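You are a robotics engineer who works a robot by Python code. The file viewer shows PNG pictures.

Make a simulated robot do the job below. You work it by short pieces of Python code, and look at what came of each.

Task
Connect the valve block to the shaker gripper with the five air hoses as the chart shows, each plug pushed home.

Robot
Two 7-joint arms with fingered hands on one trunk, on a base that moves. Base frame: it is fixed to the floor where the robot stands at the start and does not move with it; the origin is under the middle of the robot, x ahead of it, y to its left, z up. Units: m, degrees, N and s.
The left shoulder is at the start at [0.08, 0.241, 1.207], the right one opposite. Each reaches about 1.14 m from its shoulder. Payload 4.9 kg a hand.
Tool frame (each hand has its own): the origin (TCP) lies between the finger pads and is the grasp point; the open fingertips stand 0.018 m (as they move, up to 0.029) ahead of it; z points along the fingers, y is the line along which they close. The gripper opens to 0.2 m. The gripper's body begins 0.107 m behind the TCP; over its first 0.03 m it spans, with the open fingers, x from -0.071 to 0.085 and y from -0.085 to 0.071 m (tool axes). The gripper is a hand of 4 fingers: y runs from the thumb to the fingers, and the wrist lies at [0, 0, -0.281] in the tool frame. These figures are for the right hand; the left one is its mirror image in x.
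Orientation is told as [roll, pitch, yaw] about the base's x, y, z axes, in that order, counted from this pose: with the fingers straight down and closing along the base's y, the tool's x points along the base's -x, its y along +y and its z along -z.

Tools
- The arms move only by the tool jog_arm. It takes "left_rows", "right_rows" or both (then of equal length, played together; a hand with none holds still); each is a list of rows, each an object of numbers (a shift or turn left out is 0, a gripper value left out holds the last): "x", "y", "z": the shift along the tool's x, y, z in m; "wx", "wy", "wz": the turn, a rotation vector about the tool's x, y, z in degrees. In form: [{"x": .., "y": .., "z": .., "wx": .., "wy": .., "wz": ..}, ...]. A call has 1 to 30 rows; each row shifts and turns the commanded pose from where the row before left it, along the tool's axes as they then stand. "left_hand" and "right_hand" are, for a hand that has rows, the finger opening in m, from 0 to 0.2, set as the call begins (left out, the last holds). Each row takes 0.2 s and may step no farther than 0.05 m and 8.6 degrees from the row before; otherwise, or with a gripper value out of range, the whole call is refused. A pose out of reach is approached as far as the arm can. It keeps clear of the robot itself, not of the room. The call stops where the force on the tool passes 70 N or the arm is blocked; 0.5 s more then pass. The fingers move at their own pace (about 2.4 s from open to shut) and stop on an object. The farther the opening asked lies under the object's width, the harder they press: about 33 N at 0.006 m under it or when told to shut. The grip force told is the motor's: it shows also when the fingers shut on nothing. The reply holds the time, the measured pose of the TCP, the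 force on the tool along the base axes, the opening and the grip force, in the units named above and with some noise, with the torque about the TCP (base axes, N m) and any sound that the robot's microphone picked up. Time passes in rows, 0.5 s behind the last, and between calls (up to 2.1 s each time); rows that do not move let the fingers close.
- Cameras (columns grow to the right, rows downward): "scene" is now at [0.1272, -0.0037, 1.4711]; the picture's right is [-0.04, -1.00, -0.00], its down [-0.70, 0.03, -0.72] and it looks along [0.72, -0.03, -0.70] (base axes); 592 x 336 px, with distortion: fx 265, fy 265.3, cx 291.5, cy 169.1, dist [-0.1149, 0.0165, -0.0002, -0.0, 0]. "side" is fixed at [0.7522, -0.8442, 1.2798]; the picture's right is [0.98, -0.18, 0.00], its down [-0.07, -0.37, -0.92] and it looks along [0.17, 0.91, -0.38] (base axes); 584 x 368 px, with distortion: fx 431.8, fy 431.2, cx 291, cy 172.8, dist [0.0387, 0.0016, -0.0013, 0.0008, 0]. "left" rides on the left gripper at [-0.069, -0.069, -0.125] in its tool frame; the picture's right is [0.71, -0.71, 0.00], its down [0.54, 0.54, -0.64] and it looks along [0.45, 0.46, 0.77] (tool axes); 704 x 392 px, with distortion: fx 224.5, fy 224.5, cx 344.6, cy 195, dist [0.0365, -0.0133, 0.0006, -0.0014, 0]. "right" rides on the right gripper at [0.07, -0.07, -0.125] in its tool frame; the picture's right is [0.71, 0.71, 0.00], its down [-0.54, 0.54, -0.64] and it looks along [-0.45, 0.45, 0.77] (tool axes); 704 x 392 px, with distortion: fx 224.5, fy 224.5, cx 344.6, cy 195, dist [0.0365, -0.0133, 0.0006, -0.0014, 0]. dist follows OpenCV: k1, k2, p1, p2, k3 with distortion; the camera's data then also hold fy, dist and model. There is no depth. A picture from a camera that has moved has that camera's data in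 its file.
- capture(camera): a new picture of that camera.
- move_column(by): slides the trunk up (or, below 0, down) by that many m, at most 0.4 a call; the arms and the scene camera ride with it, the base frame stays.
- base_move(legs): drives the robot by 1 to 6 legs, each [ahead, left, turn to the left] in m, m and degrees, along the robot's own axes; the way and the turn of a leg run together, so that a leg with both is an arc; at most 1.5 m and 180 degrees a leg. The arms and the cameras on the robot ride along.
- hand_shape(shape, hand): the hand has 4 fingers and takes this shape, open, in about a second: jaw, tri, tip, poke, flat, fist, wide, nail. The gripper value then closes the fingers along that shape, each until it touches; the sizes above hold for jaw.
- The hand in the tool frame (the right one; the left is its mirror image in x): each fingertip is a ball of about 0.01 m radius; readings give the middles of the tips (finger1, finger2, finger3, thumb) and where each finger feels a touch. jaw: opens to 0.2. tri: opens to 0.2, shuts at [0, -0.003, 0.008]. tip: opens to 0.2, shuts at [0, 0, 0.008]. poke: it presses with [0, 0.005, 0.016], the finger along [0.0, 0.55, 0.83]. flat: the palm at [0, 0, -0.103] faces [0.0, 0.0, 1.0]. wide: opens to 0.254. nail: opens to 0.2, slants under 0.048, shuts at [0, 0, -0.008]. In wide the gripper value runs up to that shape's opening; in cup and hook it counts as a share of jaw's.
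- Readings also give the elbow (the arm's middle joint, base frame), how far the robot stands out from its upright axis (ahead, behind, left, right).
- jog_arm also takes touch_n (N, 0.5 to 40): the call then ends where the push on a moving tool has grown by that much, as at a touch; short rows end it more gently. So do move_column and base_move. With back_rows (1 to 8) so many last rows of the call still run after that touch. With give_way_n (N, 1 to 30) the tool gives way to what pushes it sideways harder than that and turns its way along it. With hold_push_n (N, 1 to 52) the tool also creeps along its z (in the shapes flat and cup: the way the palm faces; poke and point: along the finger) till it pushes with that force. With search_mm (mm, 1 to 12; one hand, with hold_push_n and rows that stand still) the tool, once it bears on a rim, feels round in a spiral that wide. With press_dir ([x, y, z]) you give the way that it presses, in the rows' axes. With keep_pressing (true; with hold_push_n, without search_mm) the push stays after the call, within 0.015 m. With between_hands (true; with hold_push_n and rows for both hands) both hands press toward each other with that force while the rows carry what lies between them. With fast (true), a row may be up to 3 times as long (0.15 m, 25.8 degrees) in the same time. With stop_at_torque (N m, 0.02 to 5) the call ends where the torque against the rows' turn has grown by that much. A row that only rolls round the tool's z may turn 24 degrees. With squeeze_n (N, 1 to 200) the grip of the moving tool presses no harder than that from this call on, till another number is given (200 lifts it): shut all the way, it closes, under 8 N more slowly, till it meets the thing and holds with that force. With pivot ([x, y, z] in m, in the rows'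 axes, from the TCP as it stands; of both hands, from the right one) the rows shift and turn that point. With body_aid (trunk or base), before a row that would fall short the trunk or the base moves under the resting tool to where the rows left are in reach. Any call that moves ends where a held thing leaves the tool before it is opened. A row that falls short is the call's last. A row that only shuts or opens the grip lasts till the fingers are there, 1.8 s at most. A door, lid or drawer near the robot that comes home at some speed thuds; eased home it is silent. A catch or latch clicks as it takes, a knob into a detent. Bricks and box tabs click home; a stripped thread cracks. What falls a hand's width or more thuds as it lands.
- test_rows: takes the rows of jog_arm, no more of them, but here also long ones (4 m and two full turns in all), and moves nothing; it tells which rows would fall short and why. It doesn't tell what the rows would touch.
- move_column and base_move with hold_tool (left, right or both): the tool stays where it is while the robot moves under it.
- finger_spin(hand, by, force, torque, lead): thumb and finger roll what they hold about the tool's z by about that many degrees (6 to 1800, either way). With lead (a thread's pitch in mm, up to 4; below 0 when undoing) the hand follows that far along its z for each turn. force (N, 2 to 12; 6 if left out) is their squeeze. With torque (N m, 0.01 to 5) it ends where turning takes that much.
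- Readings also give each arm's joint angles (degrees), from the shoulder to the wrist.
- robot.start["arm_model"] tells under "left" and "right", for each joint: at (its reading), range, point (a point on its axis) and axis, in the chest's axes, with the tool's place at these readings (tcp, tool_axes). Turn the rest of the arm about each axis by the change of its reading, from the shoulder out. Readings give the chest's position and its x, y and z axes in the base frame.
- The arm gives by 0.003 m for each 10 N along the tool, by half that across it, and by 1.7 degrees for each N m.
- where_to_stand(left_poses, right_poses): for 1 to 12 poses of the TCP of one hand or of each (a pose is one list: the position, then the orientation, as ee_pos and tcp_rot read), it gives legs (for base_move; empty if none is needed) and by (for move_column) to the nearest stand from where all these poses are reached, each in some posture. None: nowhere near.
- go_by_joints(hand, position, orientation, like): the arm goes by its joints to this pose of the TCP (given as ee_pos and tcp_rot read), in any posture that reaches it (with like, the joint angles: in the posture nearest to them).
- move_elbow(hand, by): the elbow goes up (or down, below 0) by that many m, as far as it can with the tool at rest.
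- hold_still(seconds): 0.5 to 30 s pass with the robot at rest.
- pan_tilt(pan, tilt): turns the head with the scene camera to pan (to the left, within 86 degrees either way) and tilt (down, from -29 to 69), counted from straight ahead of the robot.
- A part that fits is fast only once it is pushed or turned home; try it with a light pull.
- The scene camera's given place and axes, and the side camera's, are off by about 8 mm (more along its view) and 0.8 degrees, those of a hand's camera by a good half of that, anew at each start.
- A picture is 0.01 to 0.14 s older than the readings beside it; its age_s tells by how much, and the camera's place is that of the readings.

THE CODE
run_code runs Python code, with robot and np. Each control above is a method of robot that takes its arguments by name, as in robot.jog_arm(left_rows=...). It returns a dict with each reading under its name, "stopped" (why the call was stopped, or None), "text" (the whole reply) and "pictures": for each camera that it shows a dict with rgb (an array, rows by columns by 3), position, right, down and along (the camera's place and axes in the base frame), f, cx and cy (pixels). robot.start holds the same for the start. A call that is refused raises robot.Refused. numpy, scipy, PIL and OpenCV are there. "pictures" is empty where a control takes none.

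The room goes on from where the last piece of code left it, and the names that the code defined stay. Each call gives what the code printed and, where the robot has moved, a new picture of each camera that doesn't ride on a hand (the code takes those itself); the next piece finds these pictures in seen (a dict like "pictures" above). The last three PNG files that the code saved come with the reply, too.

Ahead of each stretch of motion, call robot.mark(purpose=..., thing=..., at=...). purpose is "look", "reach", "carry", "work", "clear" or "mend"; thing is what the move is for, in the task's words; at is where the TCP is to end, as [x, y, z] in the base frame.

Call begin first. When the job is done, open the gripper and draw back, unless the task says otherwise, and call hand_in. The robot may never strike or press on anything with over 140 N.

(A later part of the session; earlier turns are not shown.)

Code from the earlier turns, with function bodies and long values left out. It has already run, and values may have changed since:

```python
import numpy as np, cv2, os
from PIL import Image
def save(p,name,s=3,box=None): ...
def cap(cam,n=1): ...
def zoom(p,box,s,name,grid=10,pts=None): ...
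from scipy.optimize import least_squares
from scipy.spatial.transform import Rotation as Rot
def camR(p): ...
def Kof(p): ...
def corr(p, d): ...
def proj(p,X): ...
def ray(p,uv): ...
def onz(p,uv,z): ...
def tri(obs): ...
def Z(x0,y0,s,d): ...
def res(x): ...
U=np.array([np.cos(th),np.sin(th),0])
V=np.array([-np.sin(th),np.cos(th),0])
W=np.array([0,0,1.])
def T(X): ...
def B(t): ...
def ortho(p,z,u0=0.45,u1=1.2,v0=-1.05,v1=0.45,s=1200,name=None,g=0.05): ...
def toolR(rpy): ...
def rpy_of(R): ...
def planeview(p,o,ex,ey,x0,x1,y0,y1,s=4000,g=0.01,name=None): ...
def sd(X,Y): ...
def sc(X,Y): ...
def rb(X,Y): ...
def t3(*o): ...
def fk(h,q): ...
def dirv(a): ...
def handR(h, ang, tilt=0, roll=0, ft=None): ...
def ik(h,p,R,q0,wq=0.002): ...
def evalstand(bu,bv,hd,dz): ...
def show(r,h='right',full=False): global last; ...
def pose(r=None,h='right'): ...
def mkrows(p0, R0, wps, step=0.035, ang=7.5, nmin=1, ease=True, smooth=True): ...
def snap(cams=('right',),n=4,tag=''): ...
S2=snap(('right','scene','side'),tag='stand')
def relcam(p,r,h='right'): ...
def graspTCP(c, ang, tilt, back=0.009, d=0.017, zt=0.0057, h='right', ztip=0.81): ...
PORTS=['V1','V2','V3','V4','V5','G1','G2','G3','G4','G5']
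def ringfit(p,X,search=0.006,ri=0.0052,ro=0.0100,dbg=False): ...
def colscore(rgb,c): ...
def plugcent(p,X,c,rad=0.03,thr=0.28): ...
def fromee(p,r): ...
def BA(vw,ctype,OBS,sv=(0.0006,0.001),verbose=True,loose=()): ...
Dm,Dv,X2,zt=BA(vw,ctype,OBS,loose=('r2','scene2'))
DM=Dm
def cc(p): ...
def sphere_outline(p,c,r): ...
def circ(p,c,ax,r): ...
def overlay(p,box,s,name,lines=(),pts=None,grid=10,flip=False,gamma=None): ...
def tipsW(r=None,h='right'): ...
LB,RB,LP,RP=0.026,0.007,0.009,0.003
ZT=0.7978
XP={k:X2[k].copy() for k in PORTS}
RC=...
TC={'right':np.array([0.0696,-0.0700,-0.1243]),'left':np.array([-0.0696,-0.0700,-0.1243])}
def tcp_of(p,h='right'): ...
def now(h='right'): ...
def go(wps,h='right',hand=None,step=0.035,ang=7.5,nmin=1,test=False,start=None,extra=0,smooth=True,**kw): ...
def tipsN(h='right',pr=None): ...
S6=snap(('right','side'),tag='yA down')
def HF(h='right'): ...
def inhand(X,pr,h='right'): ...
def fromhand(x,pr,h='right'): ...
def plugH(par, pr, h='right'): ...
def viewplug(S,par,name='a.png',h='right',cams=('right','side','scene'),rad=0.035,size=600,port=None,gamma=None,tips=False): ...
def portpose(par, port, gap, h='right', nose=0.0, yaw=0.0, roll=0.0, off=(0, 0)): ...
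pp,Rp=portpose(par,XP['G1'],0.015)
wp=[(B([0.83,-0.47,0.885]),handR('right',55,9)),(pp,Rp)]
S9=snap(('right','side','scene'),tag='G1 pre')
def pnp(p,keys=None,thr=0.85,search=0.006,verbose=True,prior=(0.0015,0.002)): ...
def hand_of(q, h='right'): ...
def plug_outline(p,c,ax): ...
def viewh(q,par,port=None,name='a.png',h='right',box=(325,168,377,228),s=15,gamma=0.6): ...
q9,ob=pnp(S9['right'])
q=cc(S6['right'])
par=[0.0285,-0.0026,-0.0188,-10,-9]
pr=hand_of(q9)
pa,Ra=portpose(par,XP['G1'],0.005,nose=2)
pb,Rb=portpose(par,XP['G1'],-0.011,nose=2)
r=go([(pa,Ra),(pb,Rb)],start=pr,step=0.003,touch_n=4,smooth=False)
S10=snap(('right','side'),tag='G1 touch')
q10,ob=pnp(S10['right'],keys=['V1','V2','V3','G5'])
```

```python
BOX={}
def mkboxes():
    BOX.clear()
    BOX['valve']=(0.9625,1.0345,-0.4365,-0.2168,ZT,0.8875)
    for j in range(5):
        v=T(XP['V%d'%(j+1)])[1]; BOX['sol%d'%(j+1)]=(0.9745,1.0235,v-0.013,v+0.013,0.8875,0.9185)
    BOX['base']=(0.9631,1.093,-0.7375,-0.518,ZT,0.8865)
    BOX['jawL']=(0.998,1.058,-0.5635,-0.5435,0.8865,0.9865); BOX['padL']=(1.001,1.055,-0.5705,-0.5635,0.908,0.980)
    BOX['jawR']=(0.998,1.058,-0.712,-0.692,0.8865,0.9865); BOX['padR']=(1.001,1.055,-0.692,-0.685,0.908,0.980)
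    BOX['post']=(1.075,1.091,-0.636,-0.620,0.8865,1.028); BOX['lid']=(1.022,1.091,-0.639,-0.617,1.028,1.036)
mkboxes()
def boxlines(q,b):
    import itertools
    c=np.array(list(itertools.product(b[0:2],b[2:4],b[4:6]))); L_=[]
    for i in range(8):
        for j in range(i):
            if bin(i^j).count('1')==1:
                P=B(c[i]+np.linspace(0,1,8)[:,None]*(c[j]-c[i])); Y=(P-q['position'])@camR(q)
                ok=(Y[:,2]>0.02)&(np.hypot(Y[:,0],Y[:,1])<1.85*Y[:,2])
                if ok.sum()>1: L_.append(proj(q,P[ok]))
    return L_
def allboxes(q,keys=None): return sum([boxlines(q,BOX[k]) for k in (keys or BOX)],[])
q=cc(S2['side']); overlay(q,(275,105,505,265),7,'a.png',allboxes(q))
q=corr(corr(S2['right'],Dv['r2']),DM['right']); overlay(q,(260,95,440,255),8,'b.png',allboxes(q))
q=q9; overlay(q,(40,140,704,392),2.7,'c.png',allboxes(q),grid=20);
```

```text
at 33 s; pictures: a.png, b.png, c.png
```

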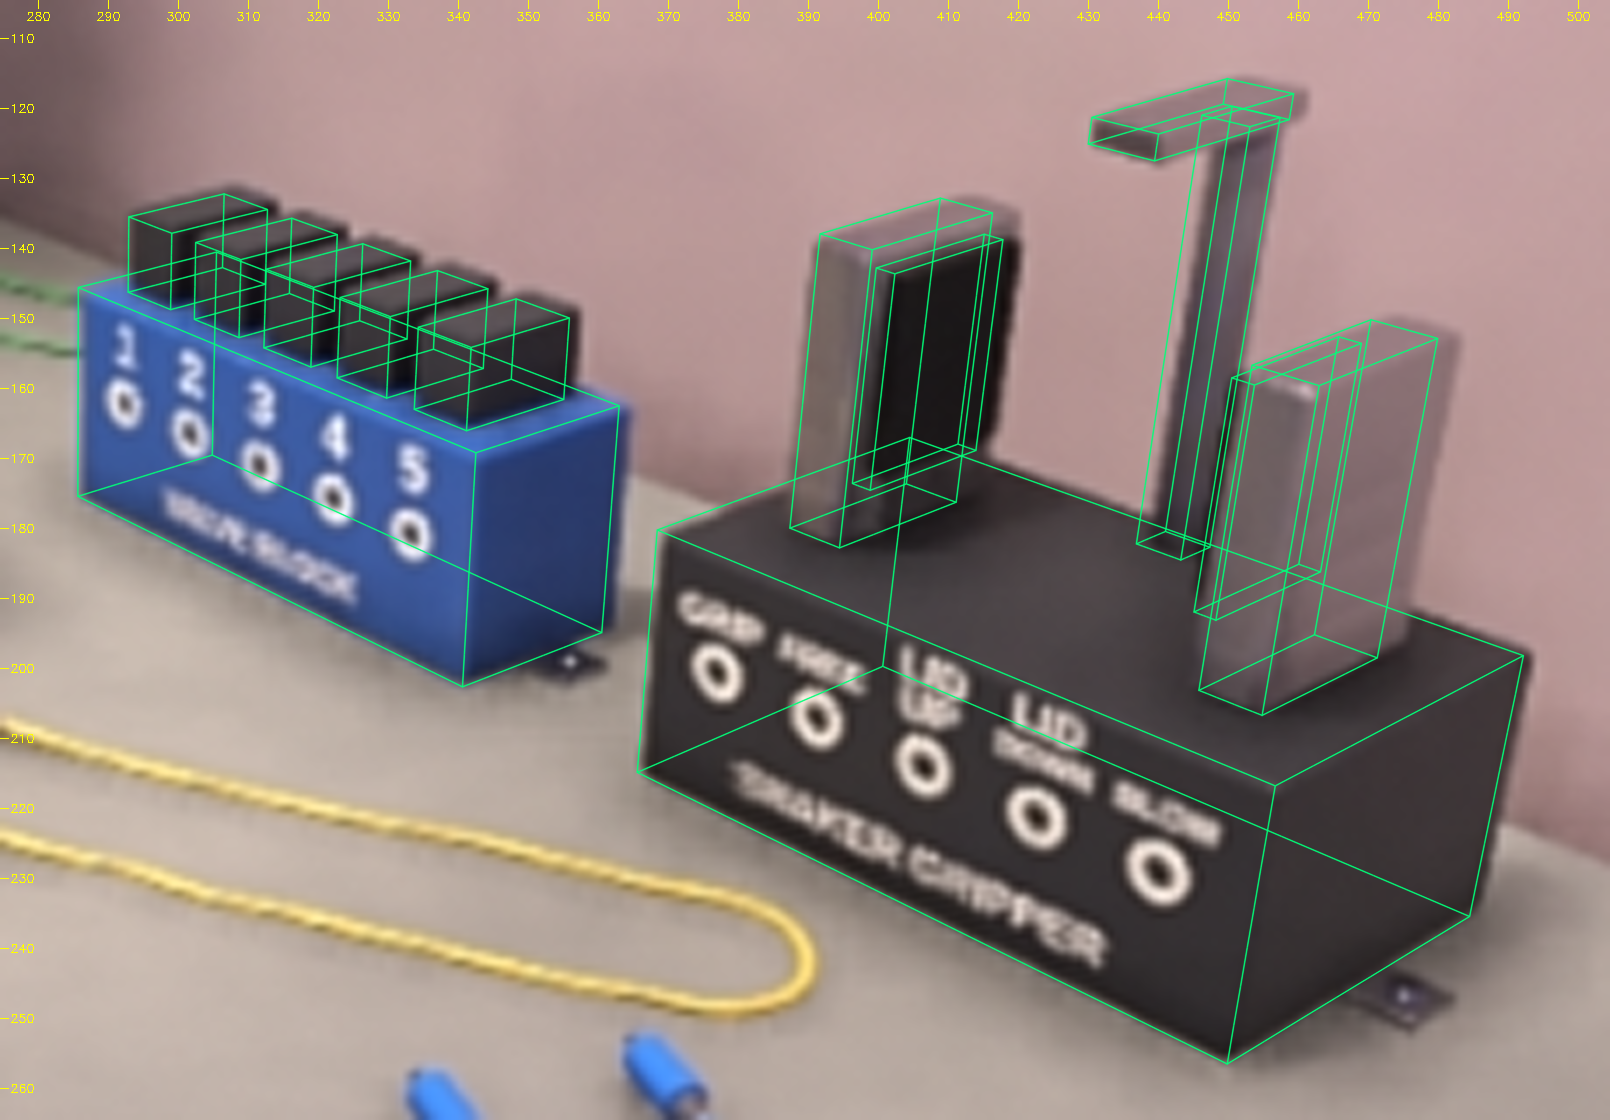

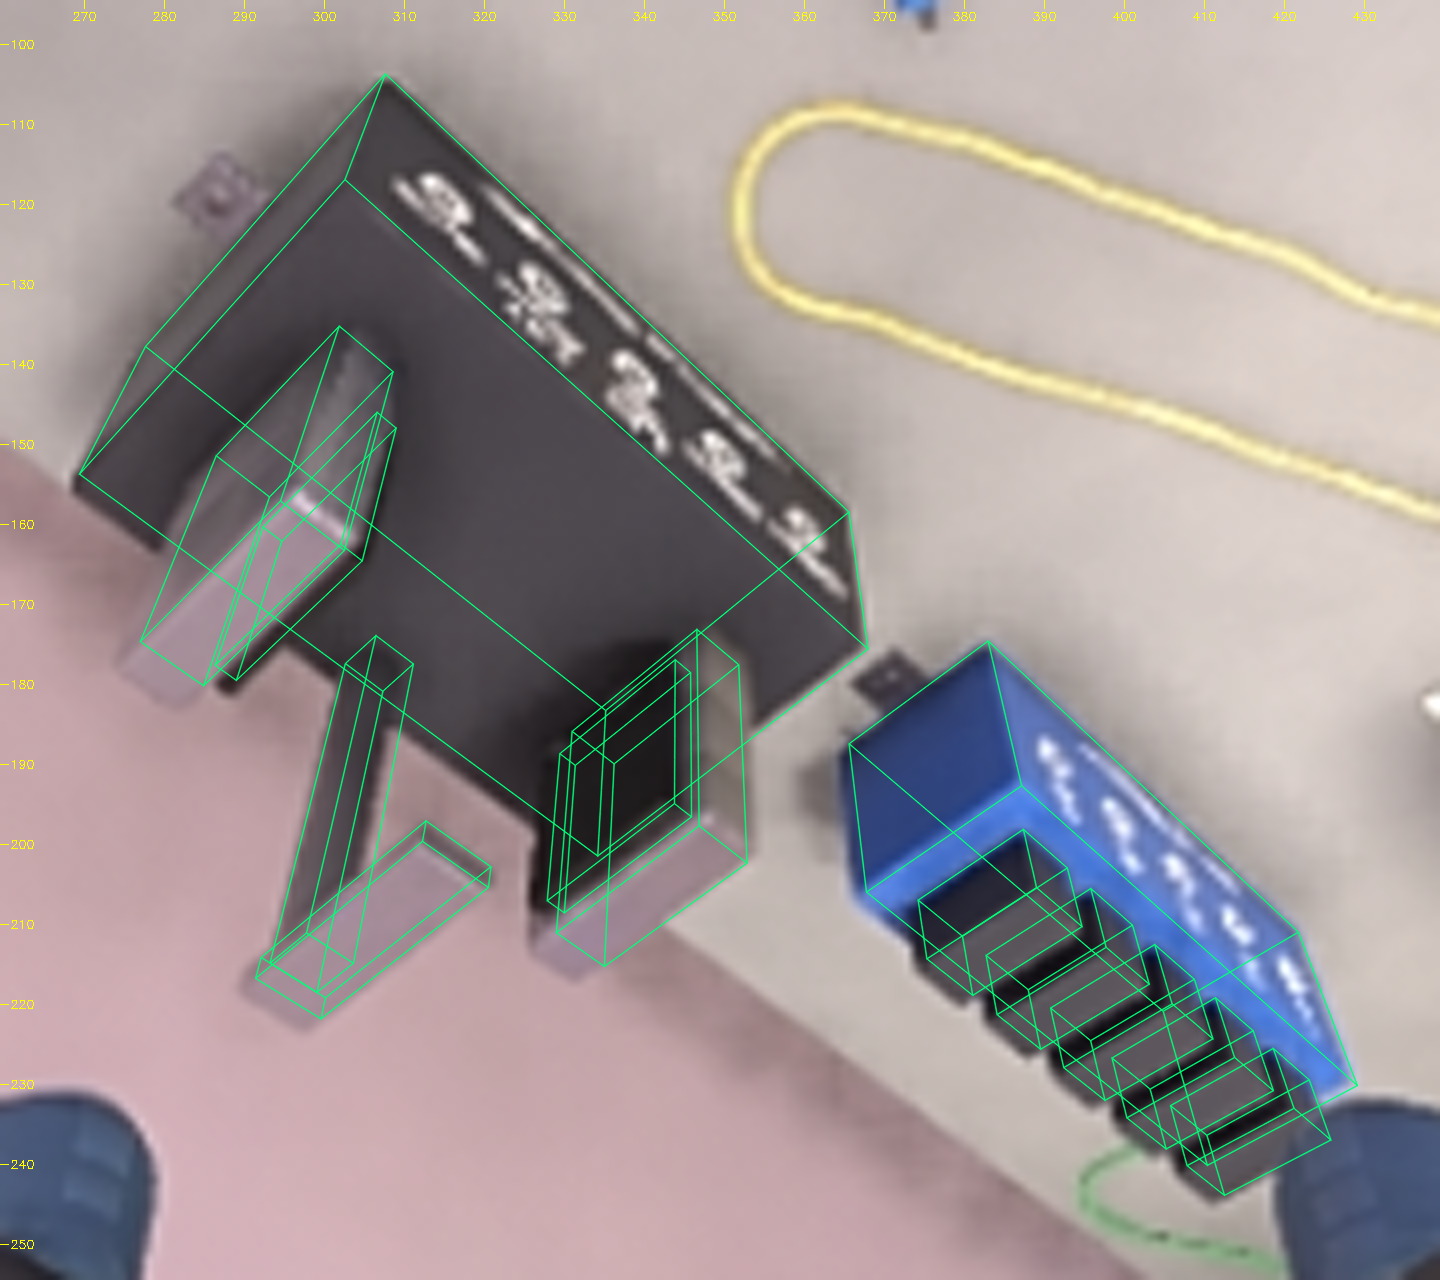

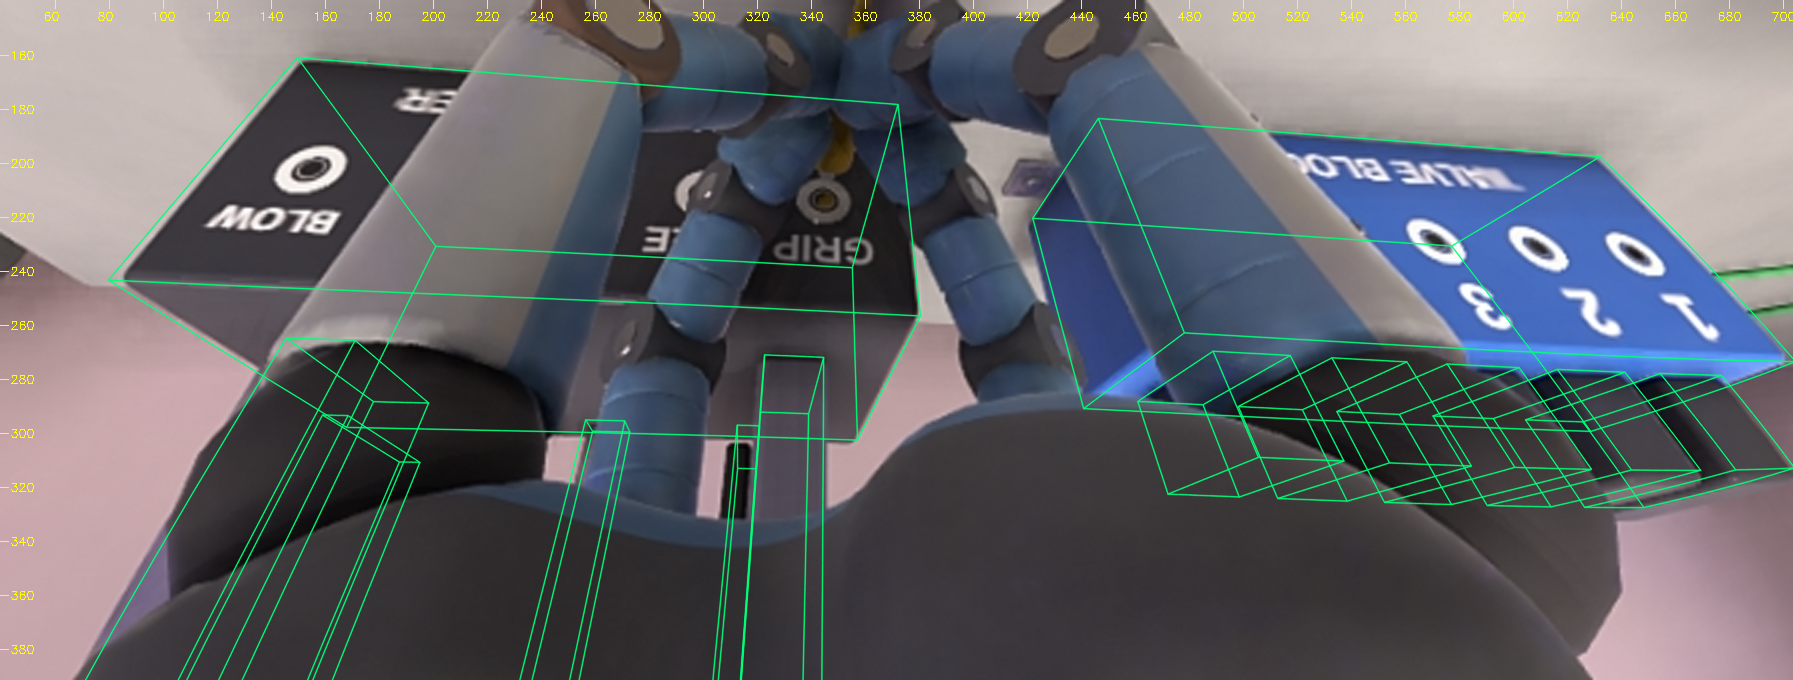

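```python
def mkboxes():
    BOX.clear()
    BOX['valve']=(0.9625,1.0425,-0.4365,-0.2168,ZT,0.8875)
    for j in range(5):
        v=T(XP['V%d'%(j+1)])[1]; BOX['sol%d'%(j+1)]=(0.976,1.0305,v-0.013,v+0.013,0.8875,0.919)
    BOX['base']=(0.9631,1.100,-0.7375,-0.518,ZT,0.8860)
    BOX['jawL']=(0.999,1.069,-0.5635,-0.5425,0.886,0.9865); BOX['padL']=(1.002,1.066,-0.572,-0.5635,0.908,0.980)
    BOX['jawR']=(0.999,1.069,-0.712,-0.691,0.886,0.9865); BOX['padR']=(1.002,1.066,-0.691,-0.683,0.908,0.980)
    BOX['post']=(1.080,1.096,-0.636,-0.620,0.886,1.028); BOX['lid']=(1.022,1.098,-0.639,-0.617,1.028,1.036)
mkboxes()
S11=snap(('right','side','scene'),tag='after drop')
i1=ortho(cc(S11['side']),ZT+0.007,u0=0.62,u1=1.0,v0=-0.85,v1=-0.25,s=2000,g=0.02)
i2=ortho(pnp(S11['right'],keys=['V1','V2','V3','G5'])[0],ZT+0.007,u0=0.62,u1=1.0,v0=-0.85,v1=-0.25,s=2000,g=0.02)
i3=ortho(cc(S11['scene']),ZT+0.007,u0=0.62,u1=1.0,v0=-0.85,v1=-0.25,s=2000,g=0.02)
Image.fromarray(i1).save('a.png');Image.fromarray(i2).save('b.png');Image.fromarray(i3).save('c.png')
```

```text
pnp [('V1', np.float64(0.9)), ('V2', np.float64(0.91)), ('V3', np.float64(0.9)), ('G5', np.float64(0.9))] shift [ 1.5 -0.2 -1.5] [ 0.02 -0.05 -0.04] res [ 0.02  0.   -0.04 -0.05  0.02  0.04  0.    0.  ]
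at 33 s; pictures: a.png, b.png, c.png
```

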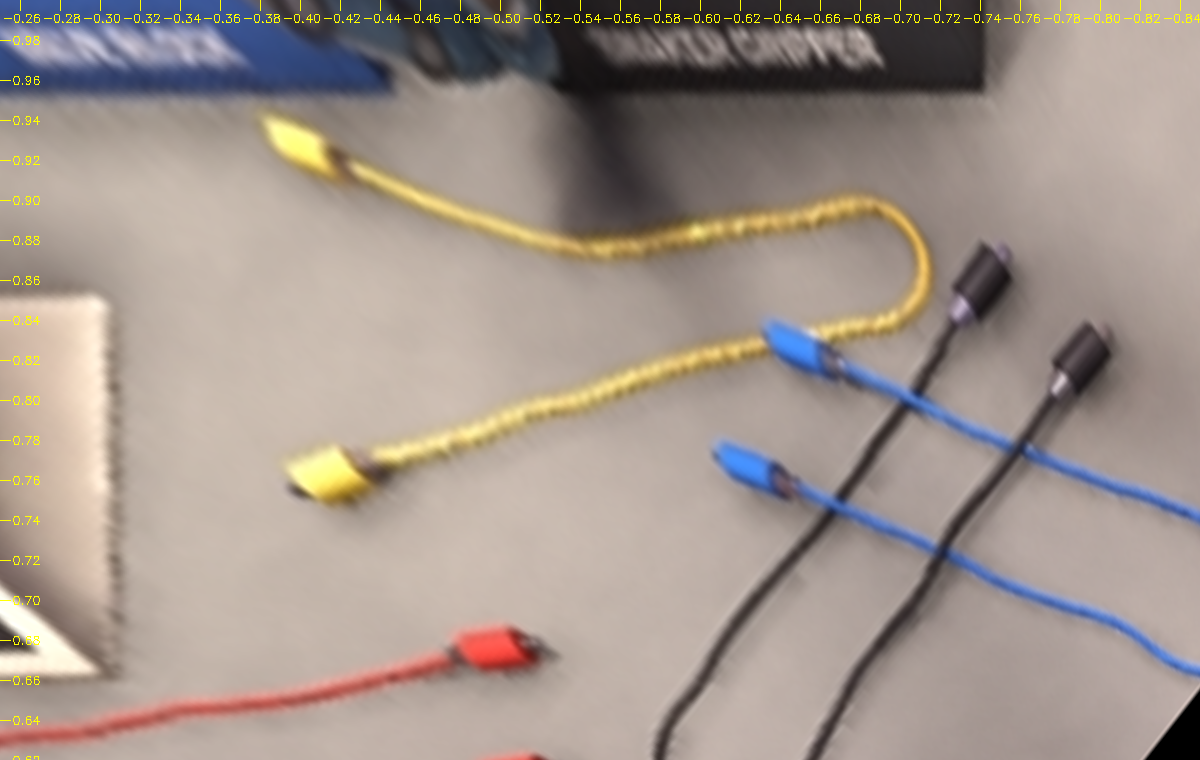

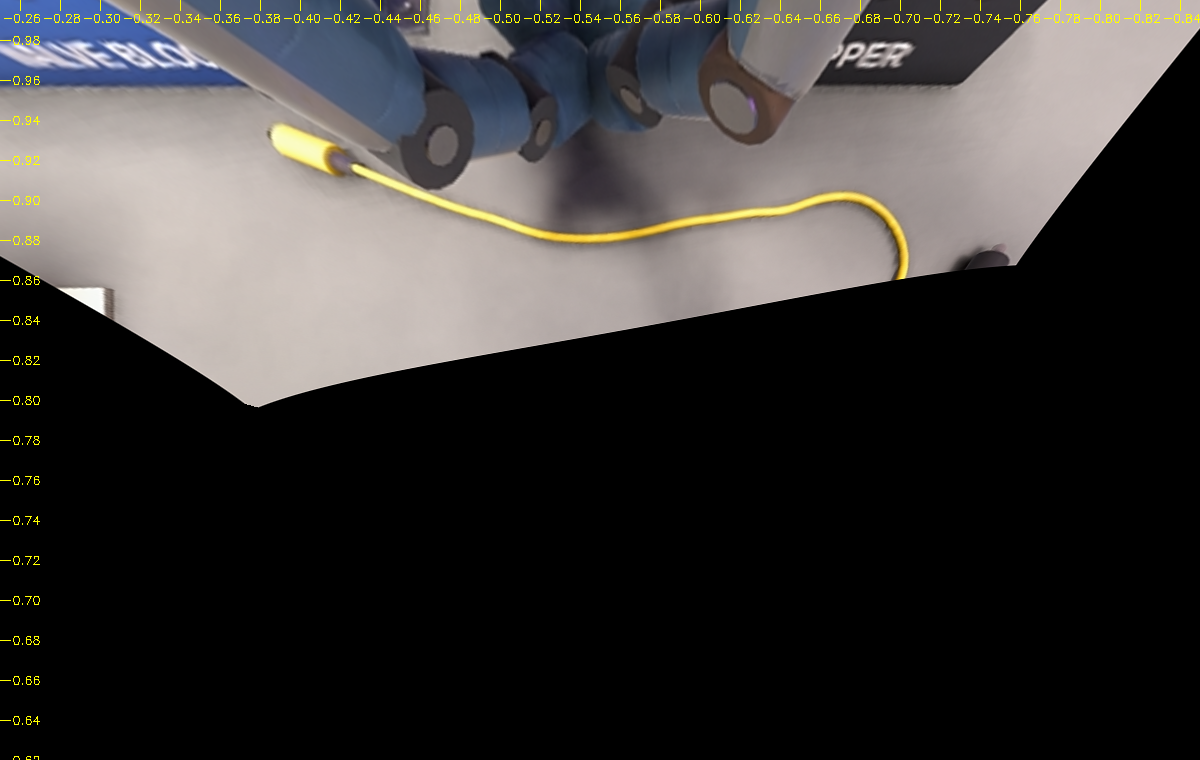

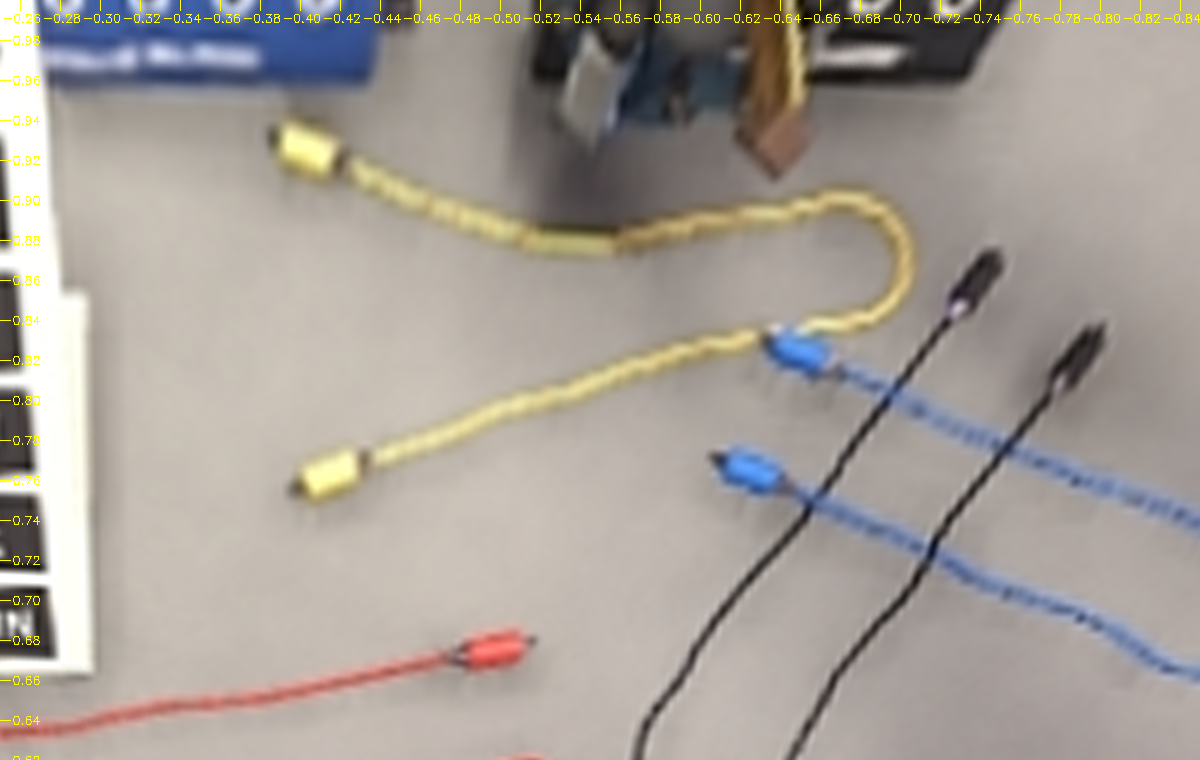

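```python
FR=np.array([0.011,0.031,0.11]); FJ2=np.array([[0.058,-0.043],[0.068,-0.043],[0.095,-0.055]]); FJ3=np.array([[0.029,-0.011],[0.045,-0.007],[0.108,-0.014]]); FTP=np.array([[0.011,0.002],[0.031,0.008],[0.11,0.008]])
def fpoly(r):
    if r=='idle': return np.array([[0.055,-0.112],[0.0965,-0.057],[0.123,-0.023],[0.140,-0.0085]])
    g=lambda A:[np.interp(r,FR,A[:,0]),np.interp(r,FR,A[:,1])]
    return np.array([[0.055,-0.112],g(FJ2),g(FJ3),g(FTP)])
def handspheres(shape,r,h='right'):
    S=[];N=[]
    for nm,d in [('f+x',(1,0)),('f+y',(0,1)),('f-x',(-1,0)),('th',(0,-1))]:
        P=fpoly('idle' if (shape=='tip' and d[0]!=0) else r)
        for i in range(3):
            for t in np.linspace(0,1,14 if i<2 else 6):
                a=P[i]+t*(P[i+1]-P[i]); S.append([a[0]*d[0],a[0]*d[1],a[1],0.0105]); N.append(nm+str(i))
        for s_ in (-0.003,0.003): S.append([P[3,0]*d[0]+s_*d[1],P[3,0]*d[1]+s_*d[0],P[3,1],0.0105]); N.append(nm+'tip')
    for z,rr in [(-0.113,0.059),(-0.13,0.059),(-0.145,0.055),(-0.16,0.042)]:
        for a in np.arange(0,360,12): S.append([rr*np.cos(np.radians(a)),rr*np.sin(np.radians(a)),z,0.010]); N.append('palm')
    for z in np.arange(-0.17,-0.29,-0.015): S.append([0,0,z,0.040]); N.append('wrist')
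    S.append([0,0,-0.281,0.055]); N.append('wristball')
    S.append([0.073*(1 if h=='right' else -1),-0.073,-0.131,0.018]); N.append('cam')
    return np.array(S),N
def sdbox(P,b):
    c=np.array([b[0]+b[1],b[2]+b[3],b[4]+b[5]])/2; e=np.array([b[1]-b[0],b[3]-b[2],b[5]-b[4]])/2
    d=np.abs(P-c)-e; return np.linalg.norm(np.maximum(d,0),axis=1)+np.minimum(d.max(1),0)
ca=np.arctan2(0.815-0.667,1.066-ZT); CL=np.hypot(0.815-0.667,1.066-ZT)
def obst(P,table=True):
    o={k:sdbox(P,b) for k,b in BOX.items()}
    du,dz=P[:,0]-0.667,P[:,2]-ZT
    Q=np.c_[du*np.cos(ca)-dz*np.sin(ca),P[:,1],du*np.sin(ca)+dz*np.cos(ca)]
    o['chart']=sdbox(Q,(-0.004,0.006,-0.298,0.13,0,CL))
    o['foot']=sdbox(P,(0.667,0.857,-0.298,0.13,ZT,ZT+0.004))
    for v in (-0.208,0.04):
        o['gusset%.1f'%v]=np.maximum(np.maximum(sdbox(P,(0.667,0.85,v-0.003,v+0.003,ZT,0.99)),-Q[:,0]),(P[:,0]-0.85)*0.91+dz*0.41)
    if table: o['table']=sdbox(P,(0.535,1.157,-0.955,0.305,ZT-0.03,ZT))
    o['wall']=1.165-P[:,0]
    return o
def clear(p,R,shape='tip',r=0.017,h='right',table=True,n=3,skip=(),raw=False):
    S,N=handspheres(shape,r,h); P=T(S[:,:3]@R.T+p); out=[]
    for k,d in obst(P,table).items():
        d=d-S[:,3]
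        for j,nm in enumerate(N):
            if any(nm.startswith(s_) and (k==kk or kk=='*') for s_,kk in skip): d[j]=1
        i=d.argmin(); out.append((round(float(d[i])*1000,1),k,N[i]))
    out.sort(); return out[:n]
def pathclear(wps,start=None,h='right',step=0.006,ang=2,**kw):
    p0,R0=now(h) if start is None else start
    rows=mkrows(p0,R0,wps,step,ang,ease=False); p,R=p0.copy(),R0.copy(); best={}
    for i,w in enumerate(rows):
        p=p+R@np.array([w['x'],w['y'],w['z']]); R=R@Rot.from_rotvec([w['wx'],w['wy'],w['wz']],degrees=True).as_matrix()
        for d,k,nm in clear(p,R,h=h,n=4,**kw):
            if k not in best or d<best[k][0]: best[k]=(d,k,nm,round((i+1)/len(rows),2))
    return sorted(best.values())[:5]
FX=np.array([-1.,0,0])
def tipR(ang,tilt=0,roll=0,s=1): return handR('right',ang,tilt,roll,ft=FX*s)
zax=0.011
for k in PORTS:
    res_=[]
    for tilt in (6,12,15,18,20,22,24):
        best=None
        for roll in range(-40,41,5):
            R=tipR(0,tilt,roll); m=[]
            for gap in (0.0125+0.002,0.0125+0.002+0.009):
                p=XP[k]-gap*U-R@np.array([0,0,zax]); m.append(clear(p,R,n=1,skip=[('f+y','base'),('th','base'),('f+y','valve'),('th','valve')])[0])
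            m=min(m)
            if best is None or m[0]-0.02*abs(roll)>best[0][0]-0.02*abs(best[1]): best=(m,roll)
        res_.append('%d:%s r%d %s'%(tilt,best[0][0],best[1],best[0][1]))
    print(k,' | '.join(res_))
```

```text
V1 6:1.4 r-20 sol1 | 12:5.7 r-25 valve | 15:3.6 r-25 chart | 18:-1.7 r-15 sol1 | 20:-2.2 r0 chart | 22:-4.7 r20 sol2 | 24:-5.9 r25 sol2
V2 6:-4.3 r-15 sol2 | 12:-3.5 r-15 sol2 | 15:-2.9 r-15 sol2 | 18:-2.1 r-15 sol1 | 20:-1.5 r15 sol3 | 22:-0.8 r15 sol3 | 24:-3.4 r20 sol3
V3 6:-4.3 r-15 sol3 | 12:-3.6 r-15 sol3 | 15:-2.9 r-15 sol3 | 18:-2.1 r-15 sol2 | 20:-1.5 r15 sol4 | 22:-0.6 r0 sol3 | 24:0.1 r15 sol4
V4 6:-4.3 r-15 sol4 | 12:-3.6 r-15 sol4 | 15:-2.9 r-15 sol4 | 18:-2.1 r-15 sol3 | 20:-1.5 r15 sol5 | 22:-0.6 r0 sol4 | 24:0.1 r15 sol5
V5 6:1.4 r20 sol5 | 12:5.6 r25 valve | 15:8.8 r25 sol5 | 18:10.4 r30 valve | 20:12.5 r40 valve | 22:10.5 r40 table | 24:6.9 r40 table
G1 6:-16.0 r0 base | 12:-4.6 r-15 jawL | 15:0.7 r-20 base | 18:4.7 r-25 base | 20:8.7 r-25 base | 22:9.9 r-40 table | 24:6.2 r-40 table
G2 6:-16.0 r0 base | 12:-1.9 r0 base | 15:4.5 r5 base | 18:8.8 r10 post | 20:8.5 r10 table | 22:3.9 r15 post | 24:0.9 r25 post
G3 6:-16.0 r0 base | 12:-5.8 r-20 base | 15:-1.4 r-25 base | 18:0.9 r-20 post | 20:3.2 r-20 post | 22:4.8 r-20 table | 24:0.4 r-25 padL
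G4 6:-16.0 r0 base | 12:-1.9 r0 base | 15:4.5 r-5 base | 18:8.2 r-10 post | 20:8.1 r-10 post | 22:3.8 r-10 table | 24:0.9 r-25 post
G5 6:-16.0 r0 base | 12:-4.3 r15 base | 15:0.7 r20 base | 18:4.7 r25 base | 20:8.7 r25 base | 22:9.9 r40 table | 24:6.2 r40 table
at 33 s; pictures: none, as the robot has not moved
```

```python
Rs=handR('right',45,0)
wp=[(B([0.903,-0.53,0.858]),handR('right',20,9)),(B([0.915,-0.485,0.845]),handR('right',40,3)),(B([0.925,-0.477,0.820]),Rs)]
print(pathclear(wp,shape='jaw',r=0.011))
print(clear(*now(),shape='jaw',r=0.011))
robot.mark(purpose='mend',thing='dropped yellow air hose plug',at=list(B([0.80,-0.49,0.812])))
r=go(wp,step=0.02)
r=go([(B([0.925,-0.477,0.806]),Rs)],step=0.004,touch_n=3)
S12=snap(('right','side','scene'),tag='sweep0')
save(S12['right'],'a.png',2)
overlay(cc(S12['side']),(280,150,420,260),8,'b.png');
```

```text
[(-0.4, 'base', 'f-x1', 0.57), (9.7, 'table', 'f+x2', 1.0), (12.4, 'sol5', 'palm', 1.0), (27.0, 'valve', 'f+y0', 1.0), (33.7, 'jawL', 'palm', 0.86)]
[(2.6, 'base', 'f-x1'), (31.1, 'jawL', 'palm'), (33.2, 'padL', 'f-x0')]
t 34.7 stop None | T [ 0.9254 -0.4748  0.8198] rpy [-0.2, 0.1, 28.5] F [-1.3 -0.   1.9] M [ 0.01  0.03 -0.02] open 0.0202 grip 0.0 q [29.5, 73.3, -95.6, 79.4, 74.3, -81.6, -38.0] elb [ 0.64 -0.77  1.18] {"right joints allow a turn about the tool's z of": [220.0, -130.0]}
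 settled [ 0.9231 -0.4745  0.8213] err [-1.9  2.5  1.3] [-0.13  0.27  0.07]
t 35.7 stop stopped in row 2 (right hand): the force on the tool changed by as much as was asked; the commanded pose now lies on the row's line, as far along as the tool got | T [ 0.9265 -0.4741  0.819 ] rpy [0.0, 0.1, 28.4] F [-1.2  0.3  1.5] M [ 0.    0.01 -0.01] open 0.0199 grip 0.0 q [29.6, 73.3, -95.6, 79.5, 74.1, -81.7, -37.9] elb [ 0.64 -0.77  1.17] {"right joints allow a turn about the tool's z of": [220.0, -130.0], 'stopped in row 2 (right hand)': "the force on the tool changed by as much as was asked; the commanded pose now lies on the row's line, as far along as the tool got"}
 settled [ 0.9251 -0.4753  0.8206] err [ 0.1  1.7 14.6] [-0.14  0.1   0.1 ]
at 36 s; pictures: scene, side, a.png, b.png
```

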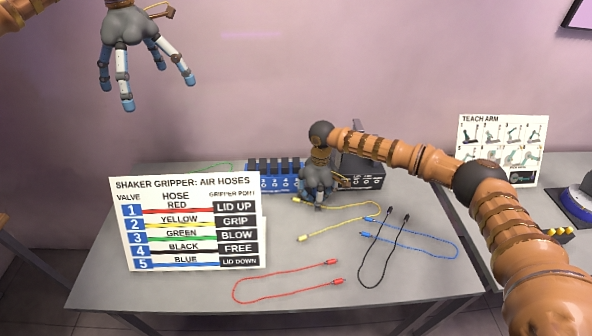

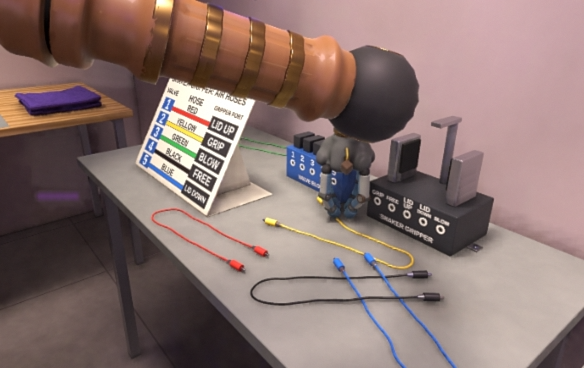

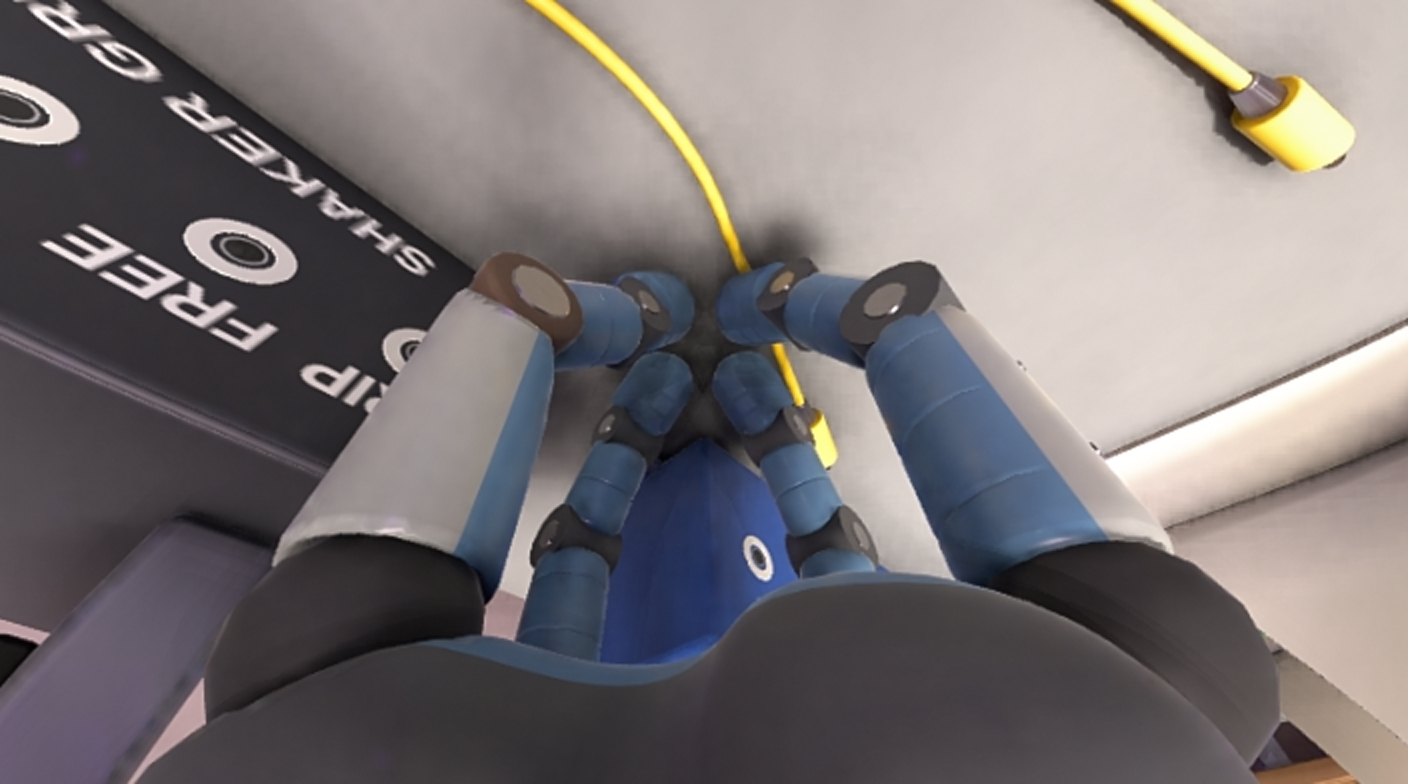

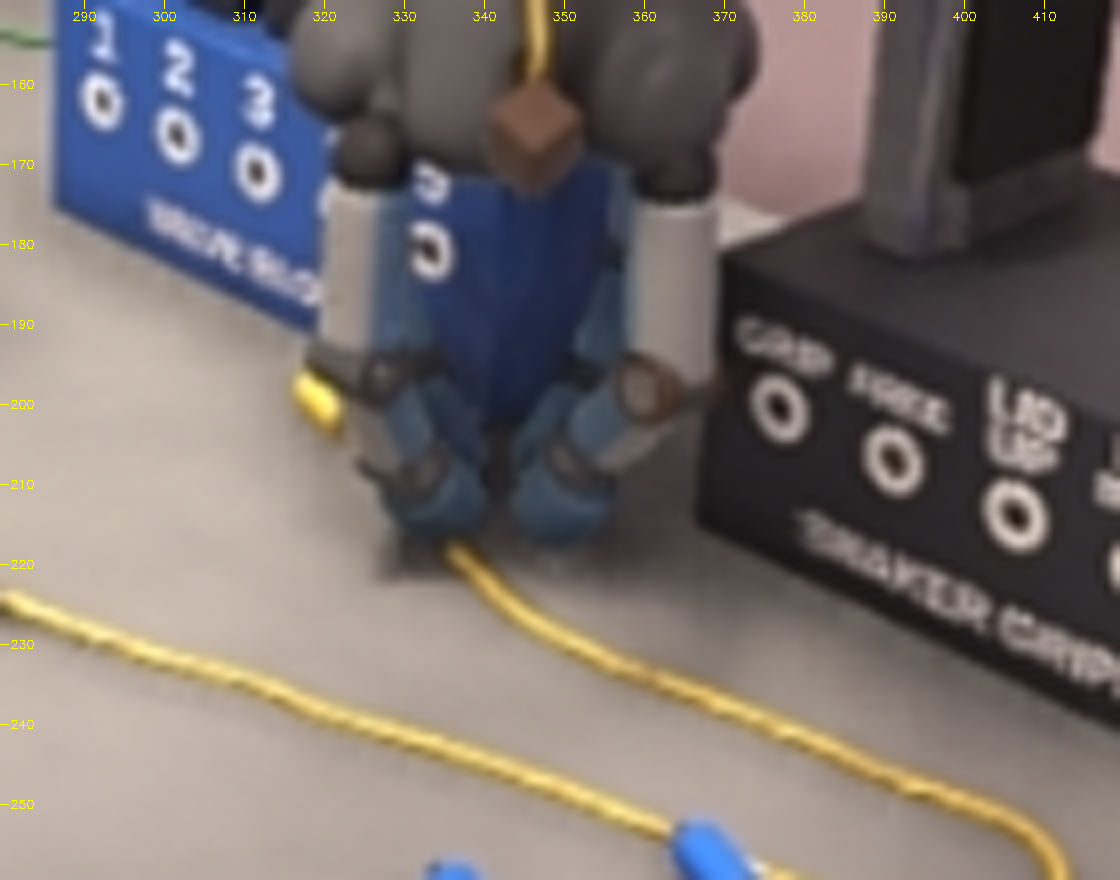

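```python
p,R=now()
r=go([(p+B([-0.125,-0.005,0]),R)],step=0.014,hold_push_n=1.5)
S13=snap(('right','side','scene'),tag='sweep1')
save(S13['right'],'a.png',2)
overlay(cc(S13['side']),(230,150,430,290),6,'b.png');
```

```text
t 38.2 stop None | T [ 0.8006 -0.4796  0.8198] rpy [-0.1, -0.1, 28.5] F [0.8 1.  2.6] M [-0.03  0.04  0.02] open 0.0198 grip 0.1 q [40.7, 70.2, -99.8, 103.7, 68.0, -85.6, -24.3] elb [ 0.59 -0.84  1.15] {'right_touch': [[0.0169, -0.0006, 0.02], None, None, None], "right joints allow a turn about the tool's z of": [220.0, -150.0]}
 settled [ 0.7993 -0.4791  0.8207] err [-0.7  1.2  0.1] [ 0.09 -0.13 -0.08]
at 38 s; pictures: scene, side, a.png, b.png
```

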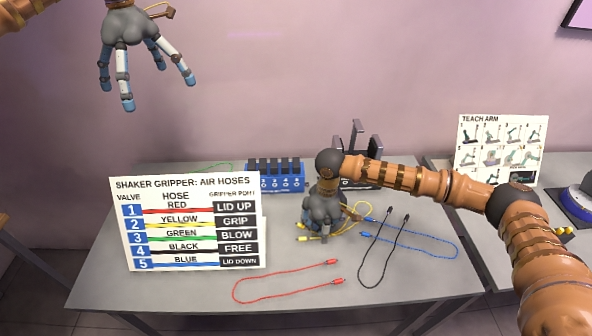

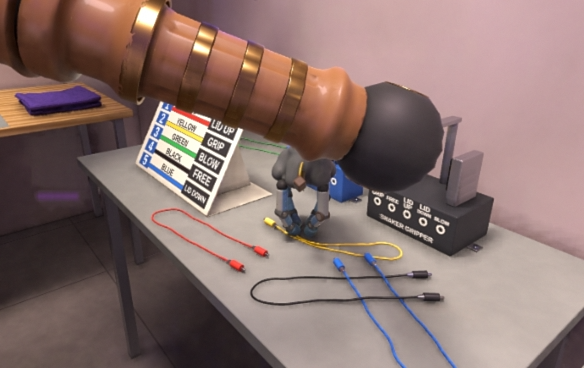

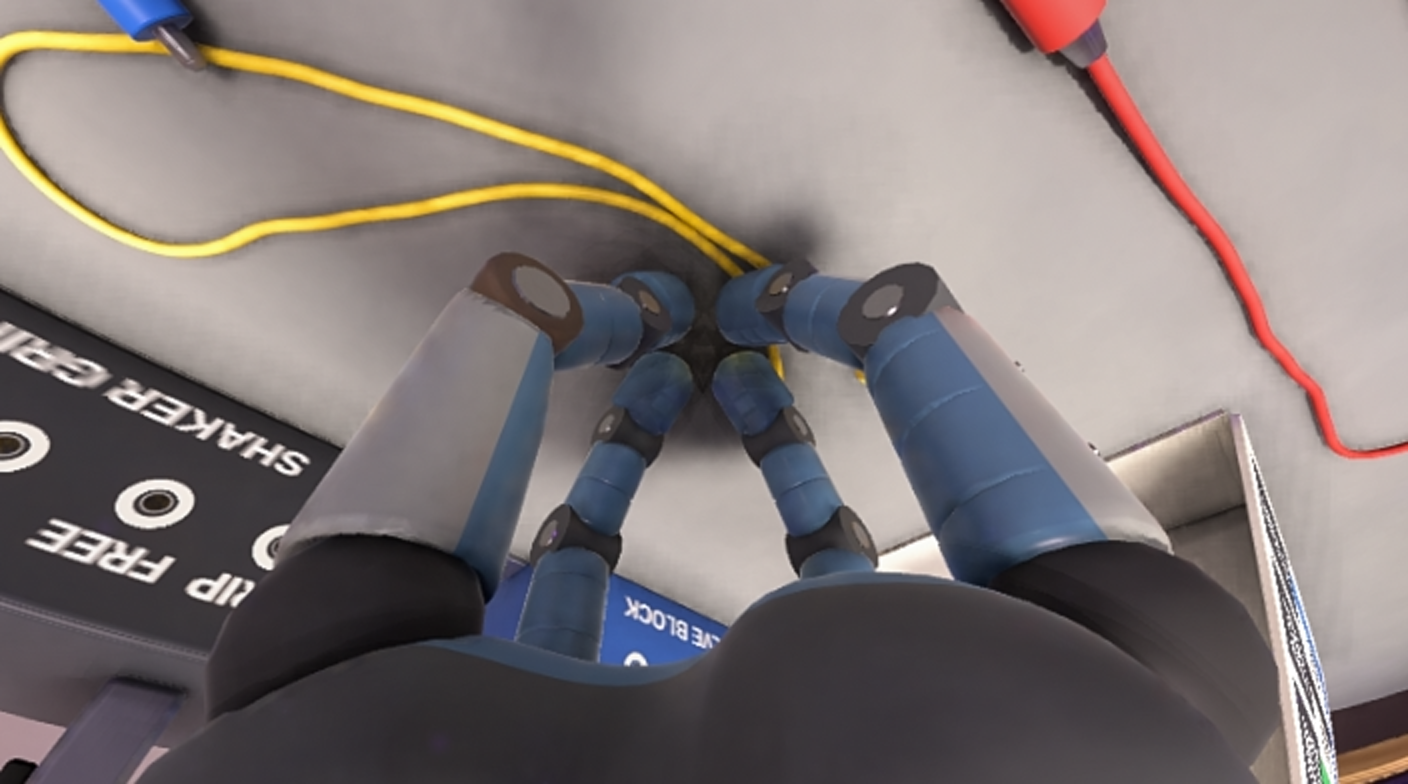

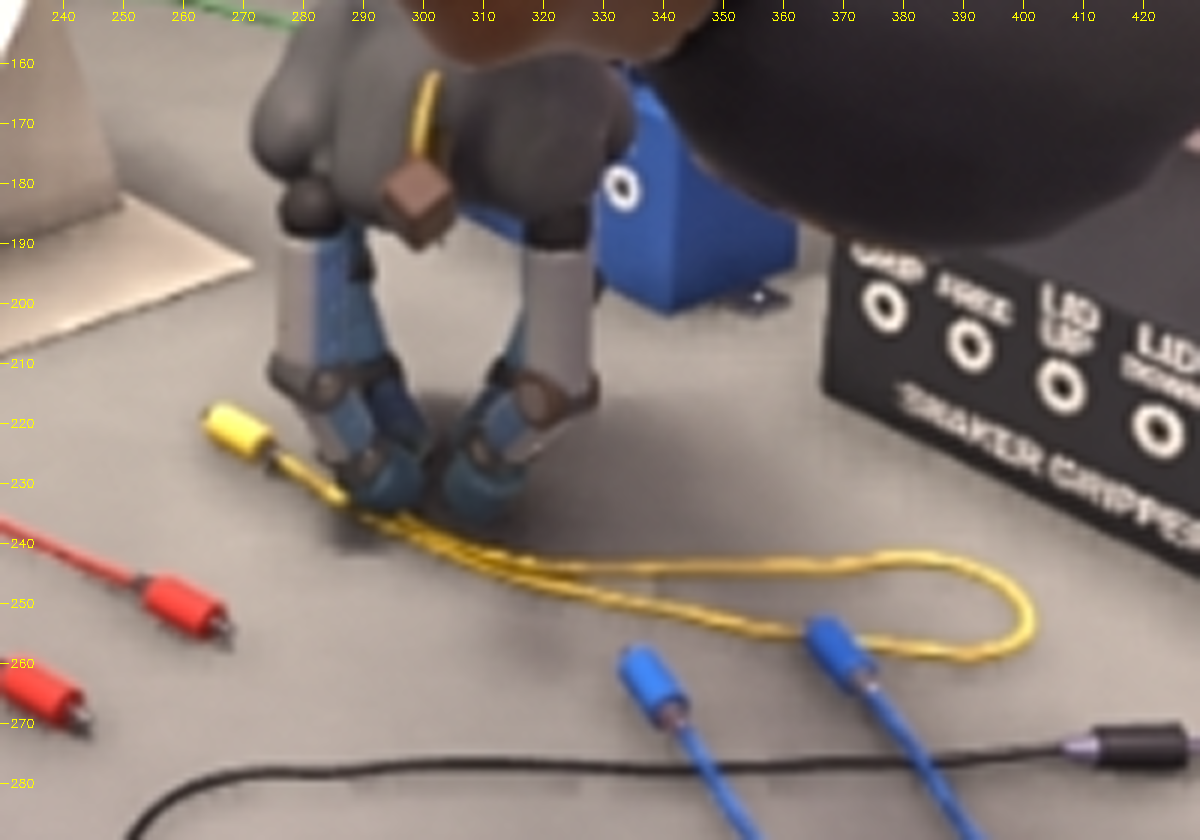

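```python
robot.mark(purpose='reach',thing='yellow air hose plug',at=list(B([0.79,-0.47,0.90])))
wp=[(B([0.803,-0.478,0.845]),handR('right',45,0)),(B([0.785,-0.50,0.905]),tipR(25,0))]
r=go(wp,step=0.025)
print(clear(*now(),shape='tip',r=0.11))
r=robot.hand_shape(shape='tip',hand='right'); show(r); print(r['right_fingertips'])
S14=snap(('right','side','scene'),tag='tip open')
save(S14['right'],'a.png',2)
ortho(cc(S14['right']),ZT+0.007,u0=0.62,u1=1.0,v0=-0.75,v1=-0.25,s=2400,g=0.02,name='b.png');
```

```text
t 39.9 stop None | T [ 0.7888 -0.5009  0.9017] rpy [0.2, -0.3, 53.7] F [-0.3 -0.1 -0.4] M [-0.04 -0.01  0.03] open 0.0204 grip 0.0 q [44.0, 77.4, -96.2, 110.8, 75.8, -88.4, -47.3] elb [ 0.59 -0.87  1.2 ] {"right joints allow a turn about the tool's z of": [230.0, -120.0]}
 settled [ 0.7866 -0.5007  0.9033] err [ 1.6 -0.7 -1.7] [ 0.27 -0.1   0.24]
[(44.0, 'valve', 'f-xtip'), (55.4, 'sol5', 'f-xtip'), (76.3, 'sol4', 'f-xtip')]
t 40.8 stop None | T [ 0.789  -0.5006  0.9013] rpy [0.1, 0.0, 53.4] F [ 0.3 -0.3  0.3] M [-0.01  0.02  0.01] open 0.1905 grip 0.2 q [43.9, 77.4, -96.2, 110.7, 75.9, -88.5, -47.2] elb [ 0.59 -0.87  1.21] {}
[[0.1406, 0.0006, -0.0091], [-0.0001, 0.1083, 0.0092], [-0.1349, -0.0004, -0.0057], [-0.0002, -0.1061, 0.0093]]
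at 41 s; pictures: scene, side, a.png, b.png
```

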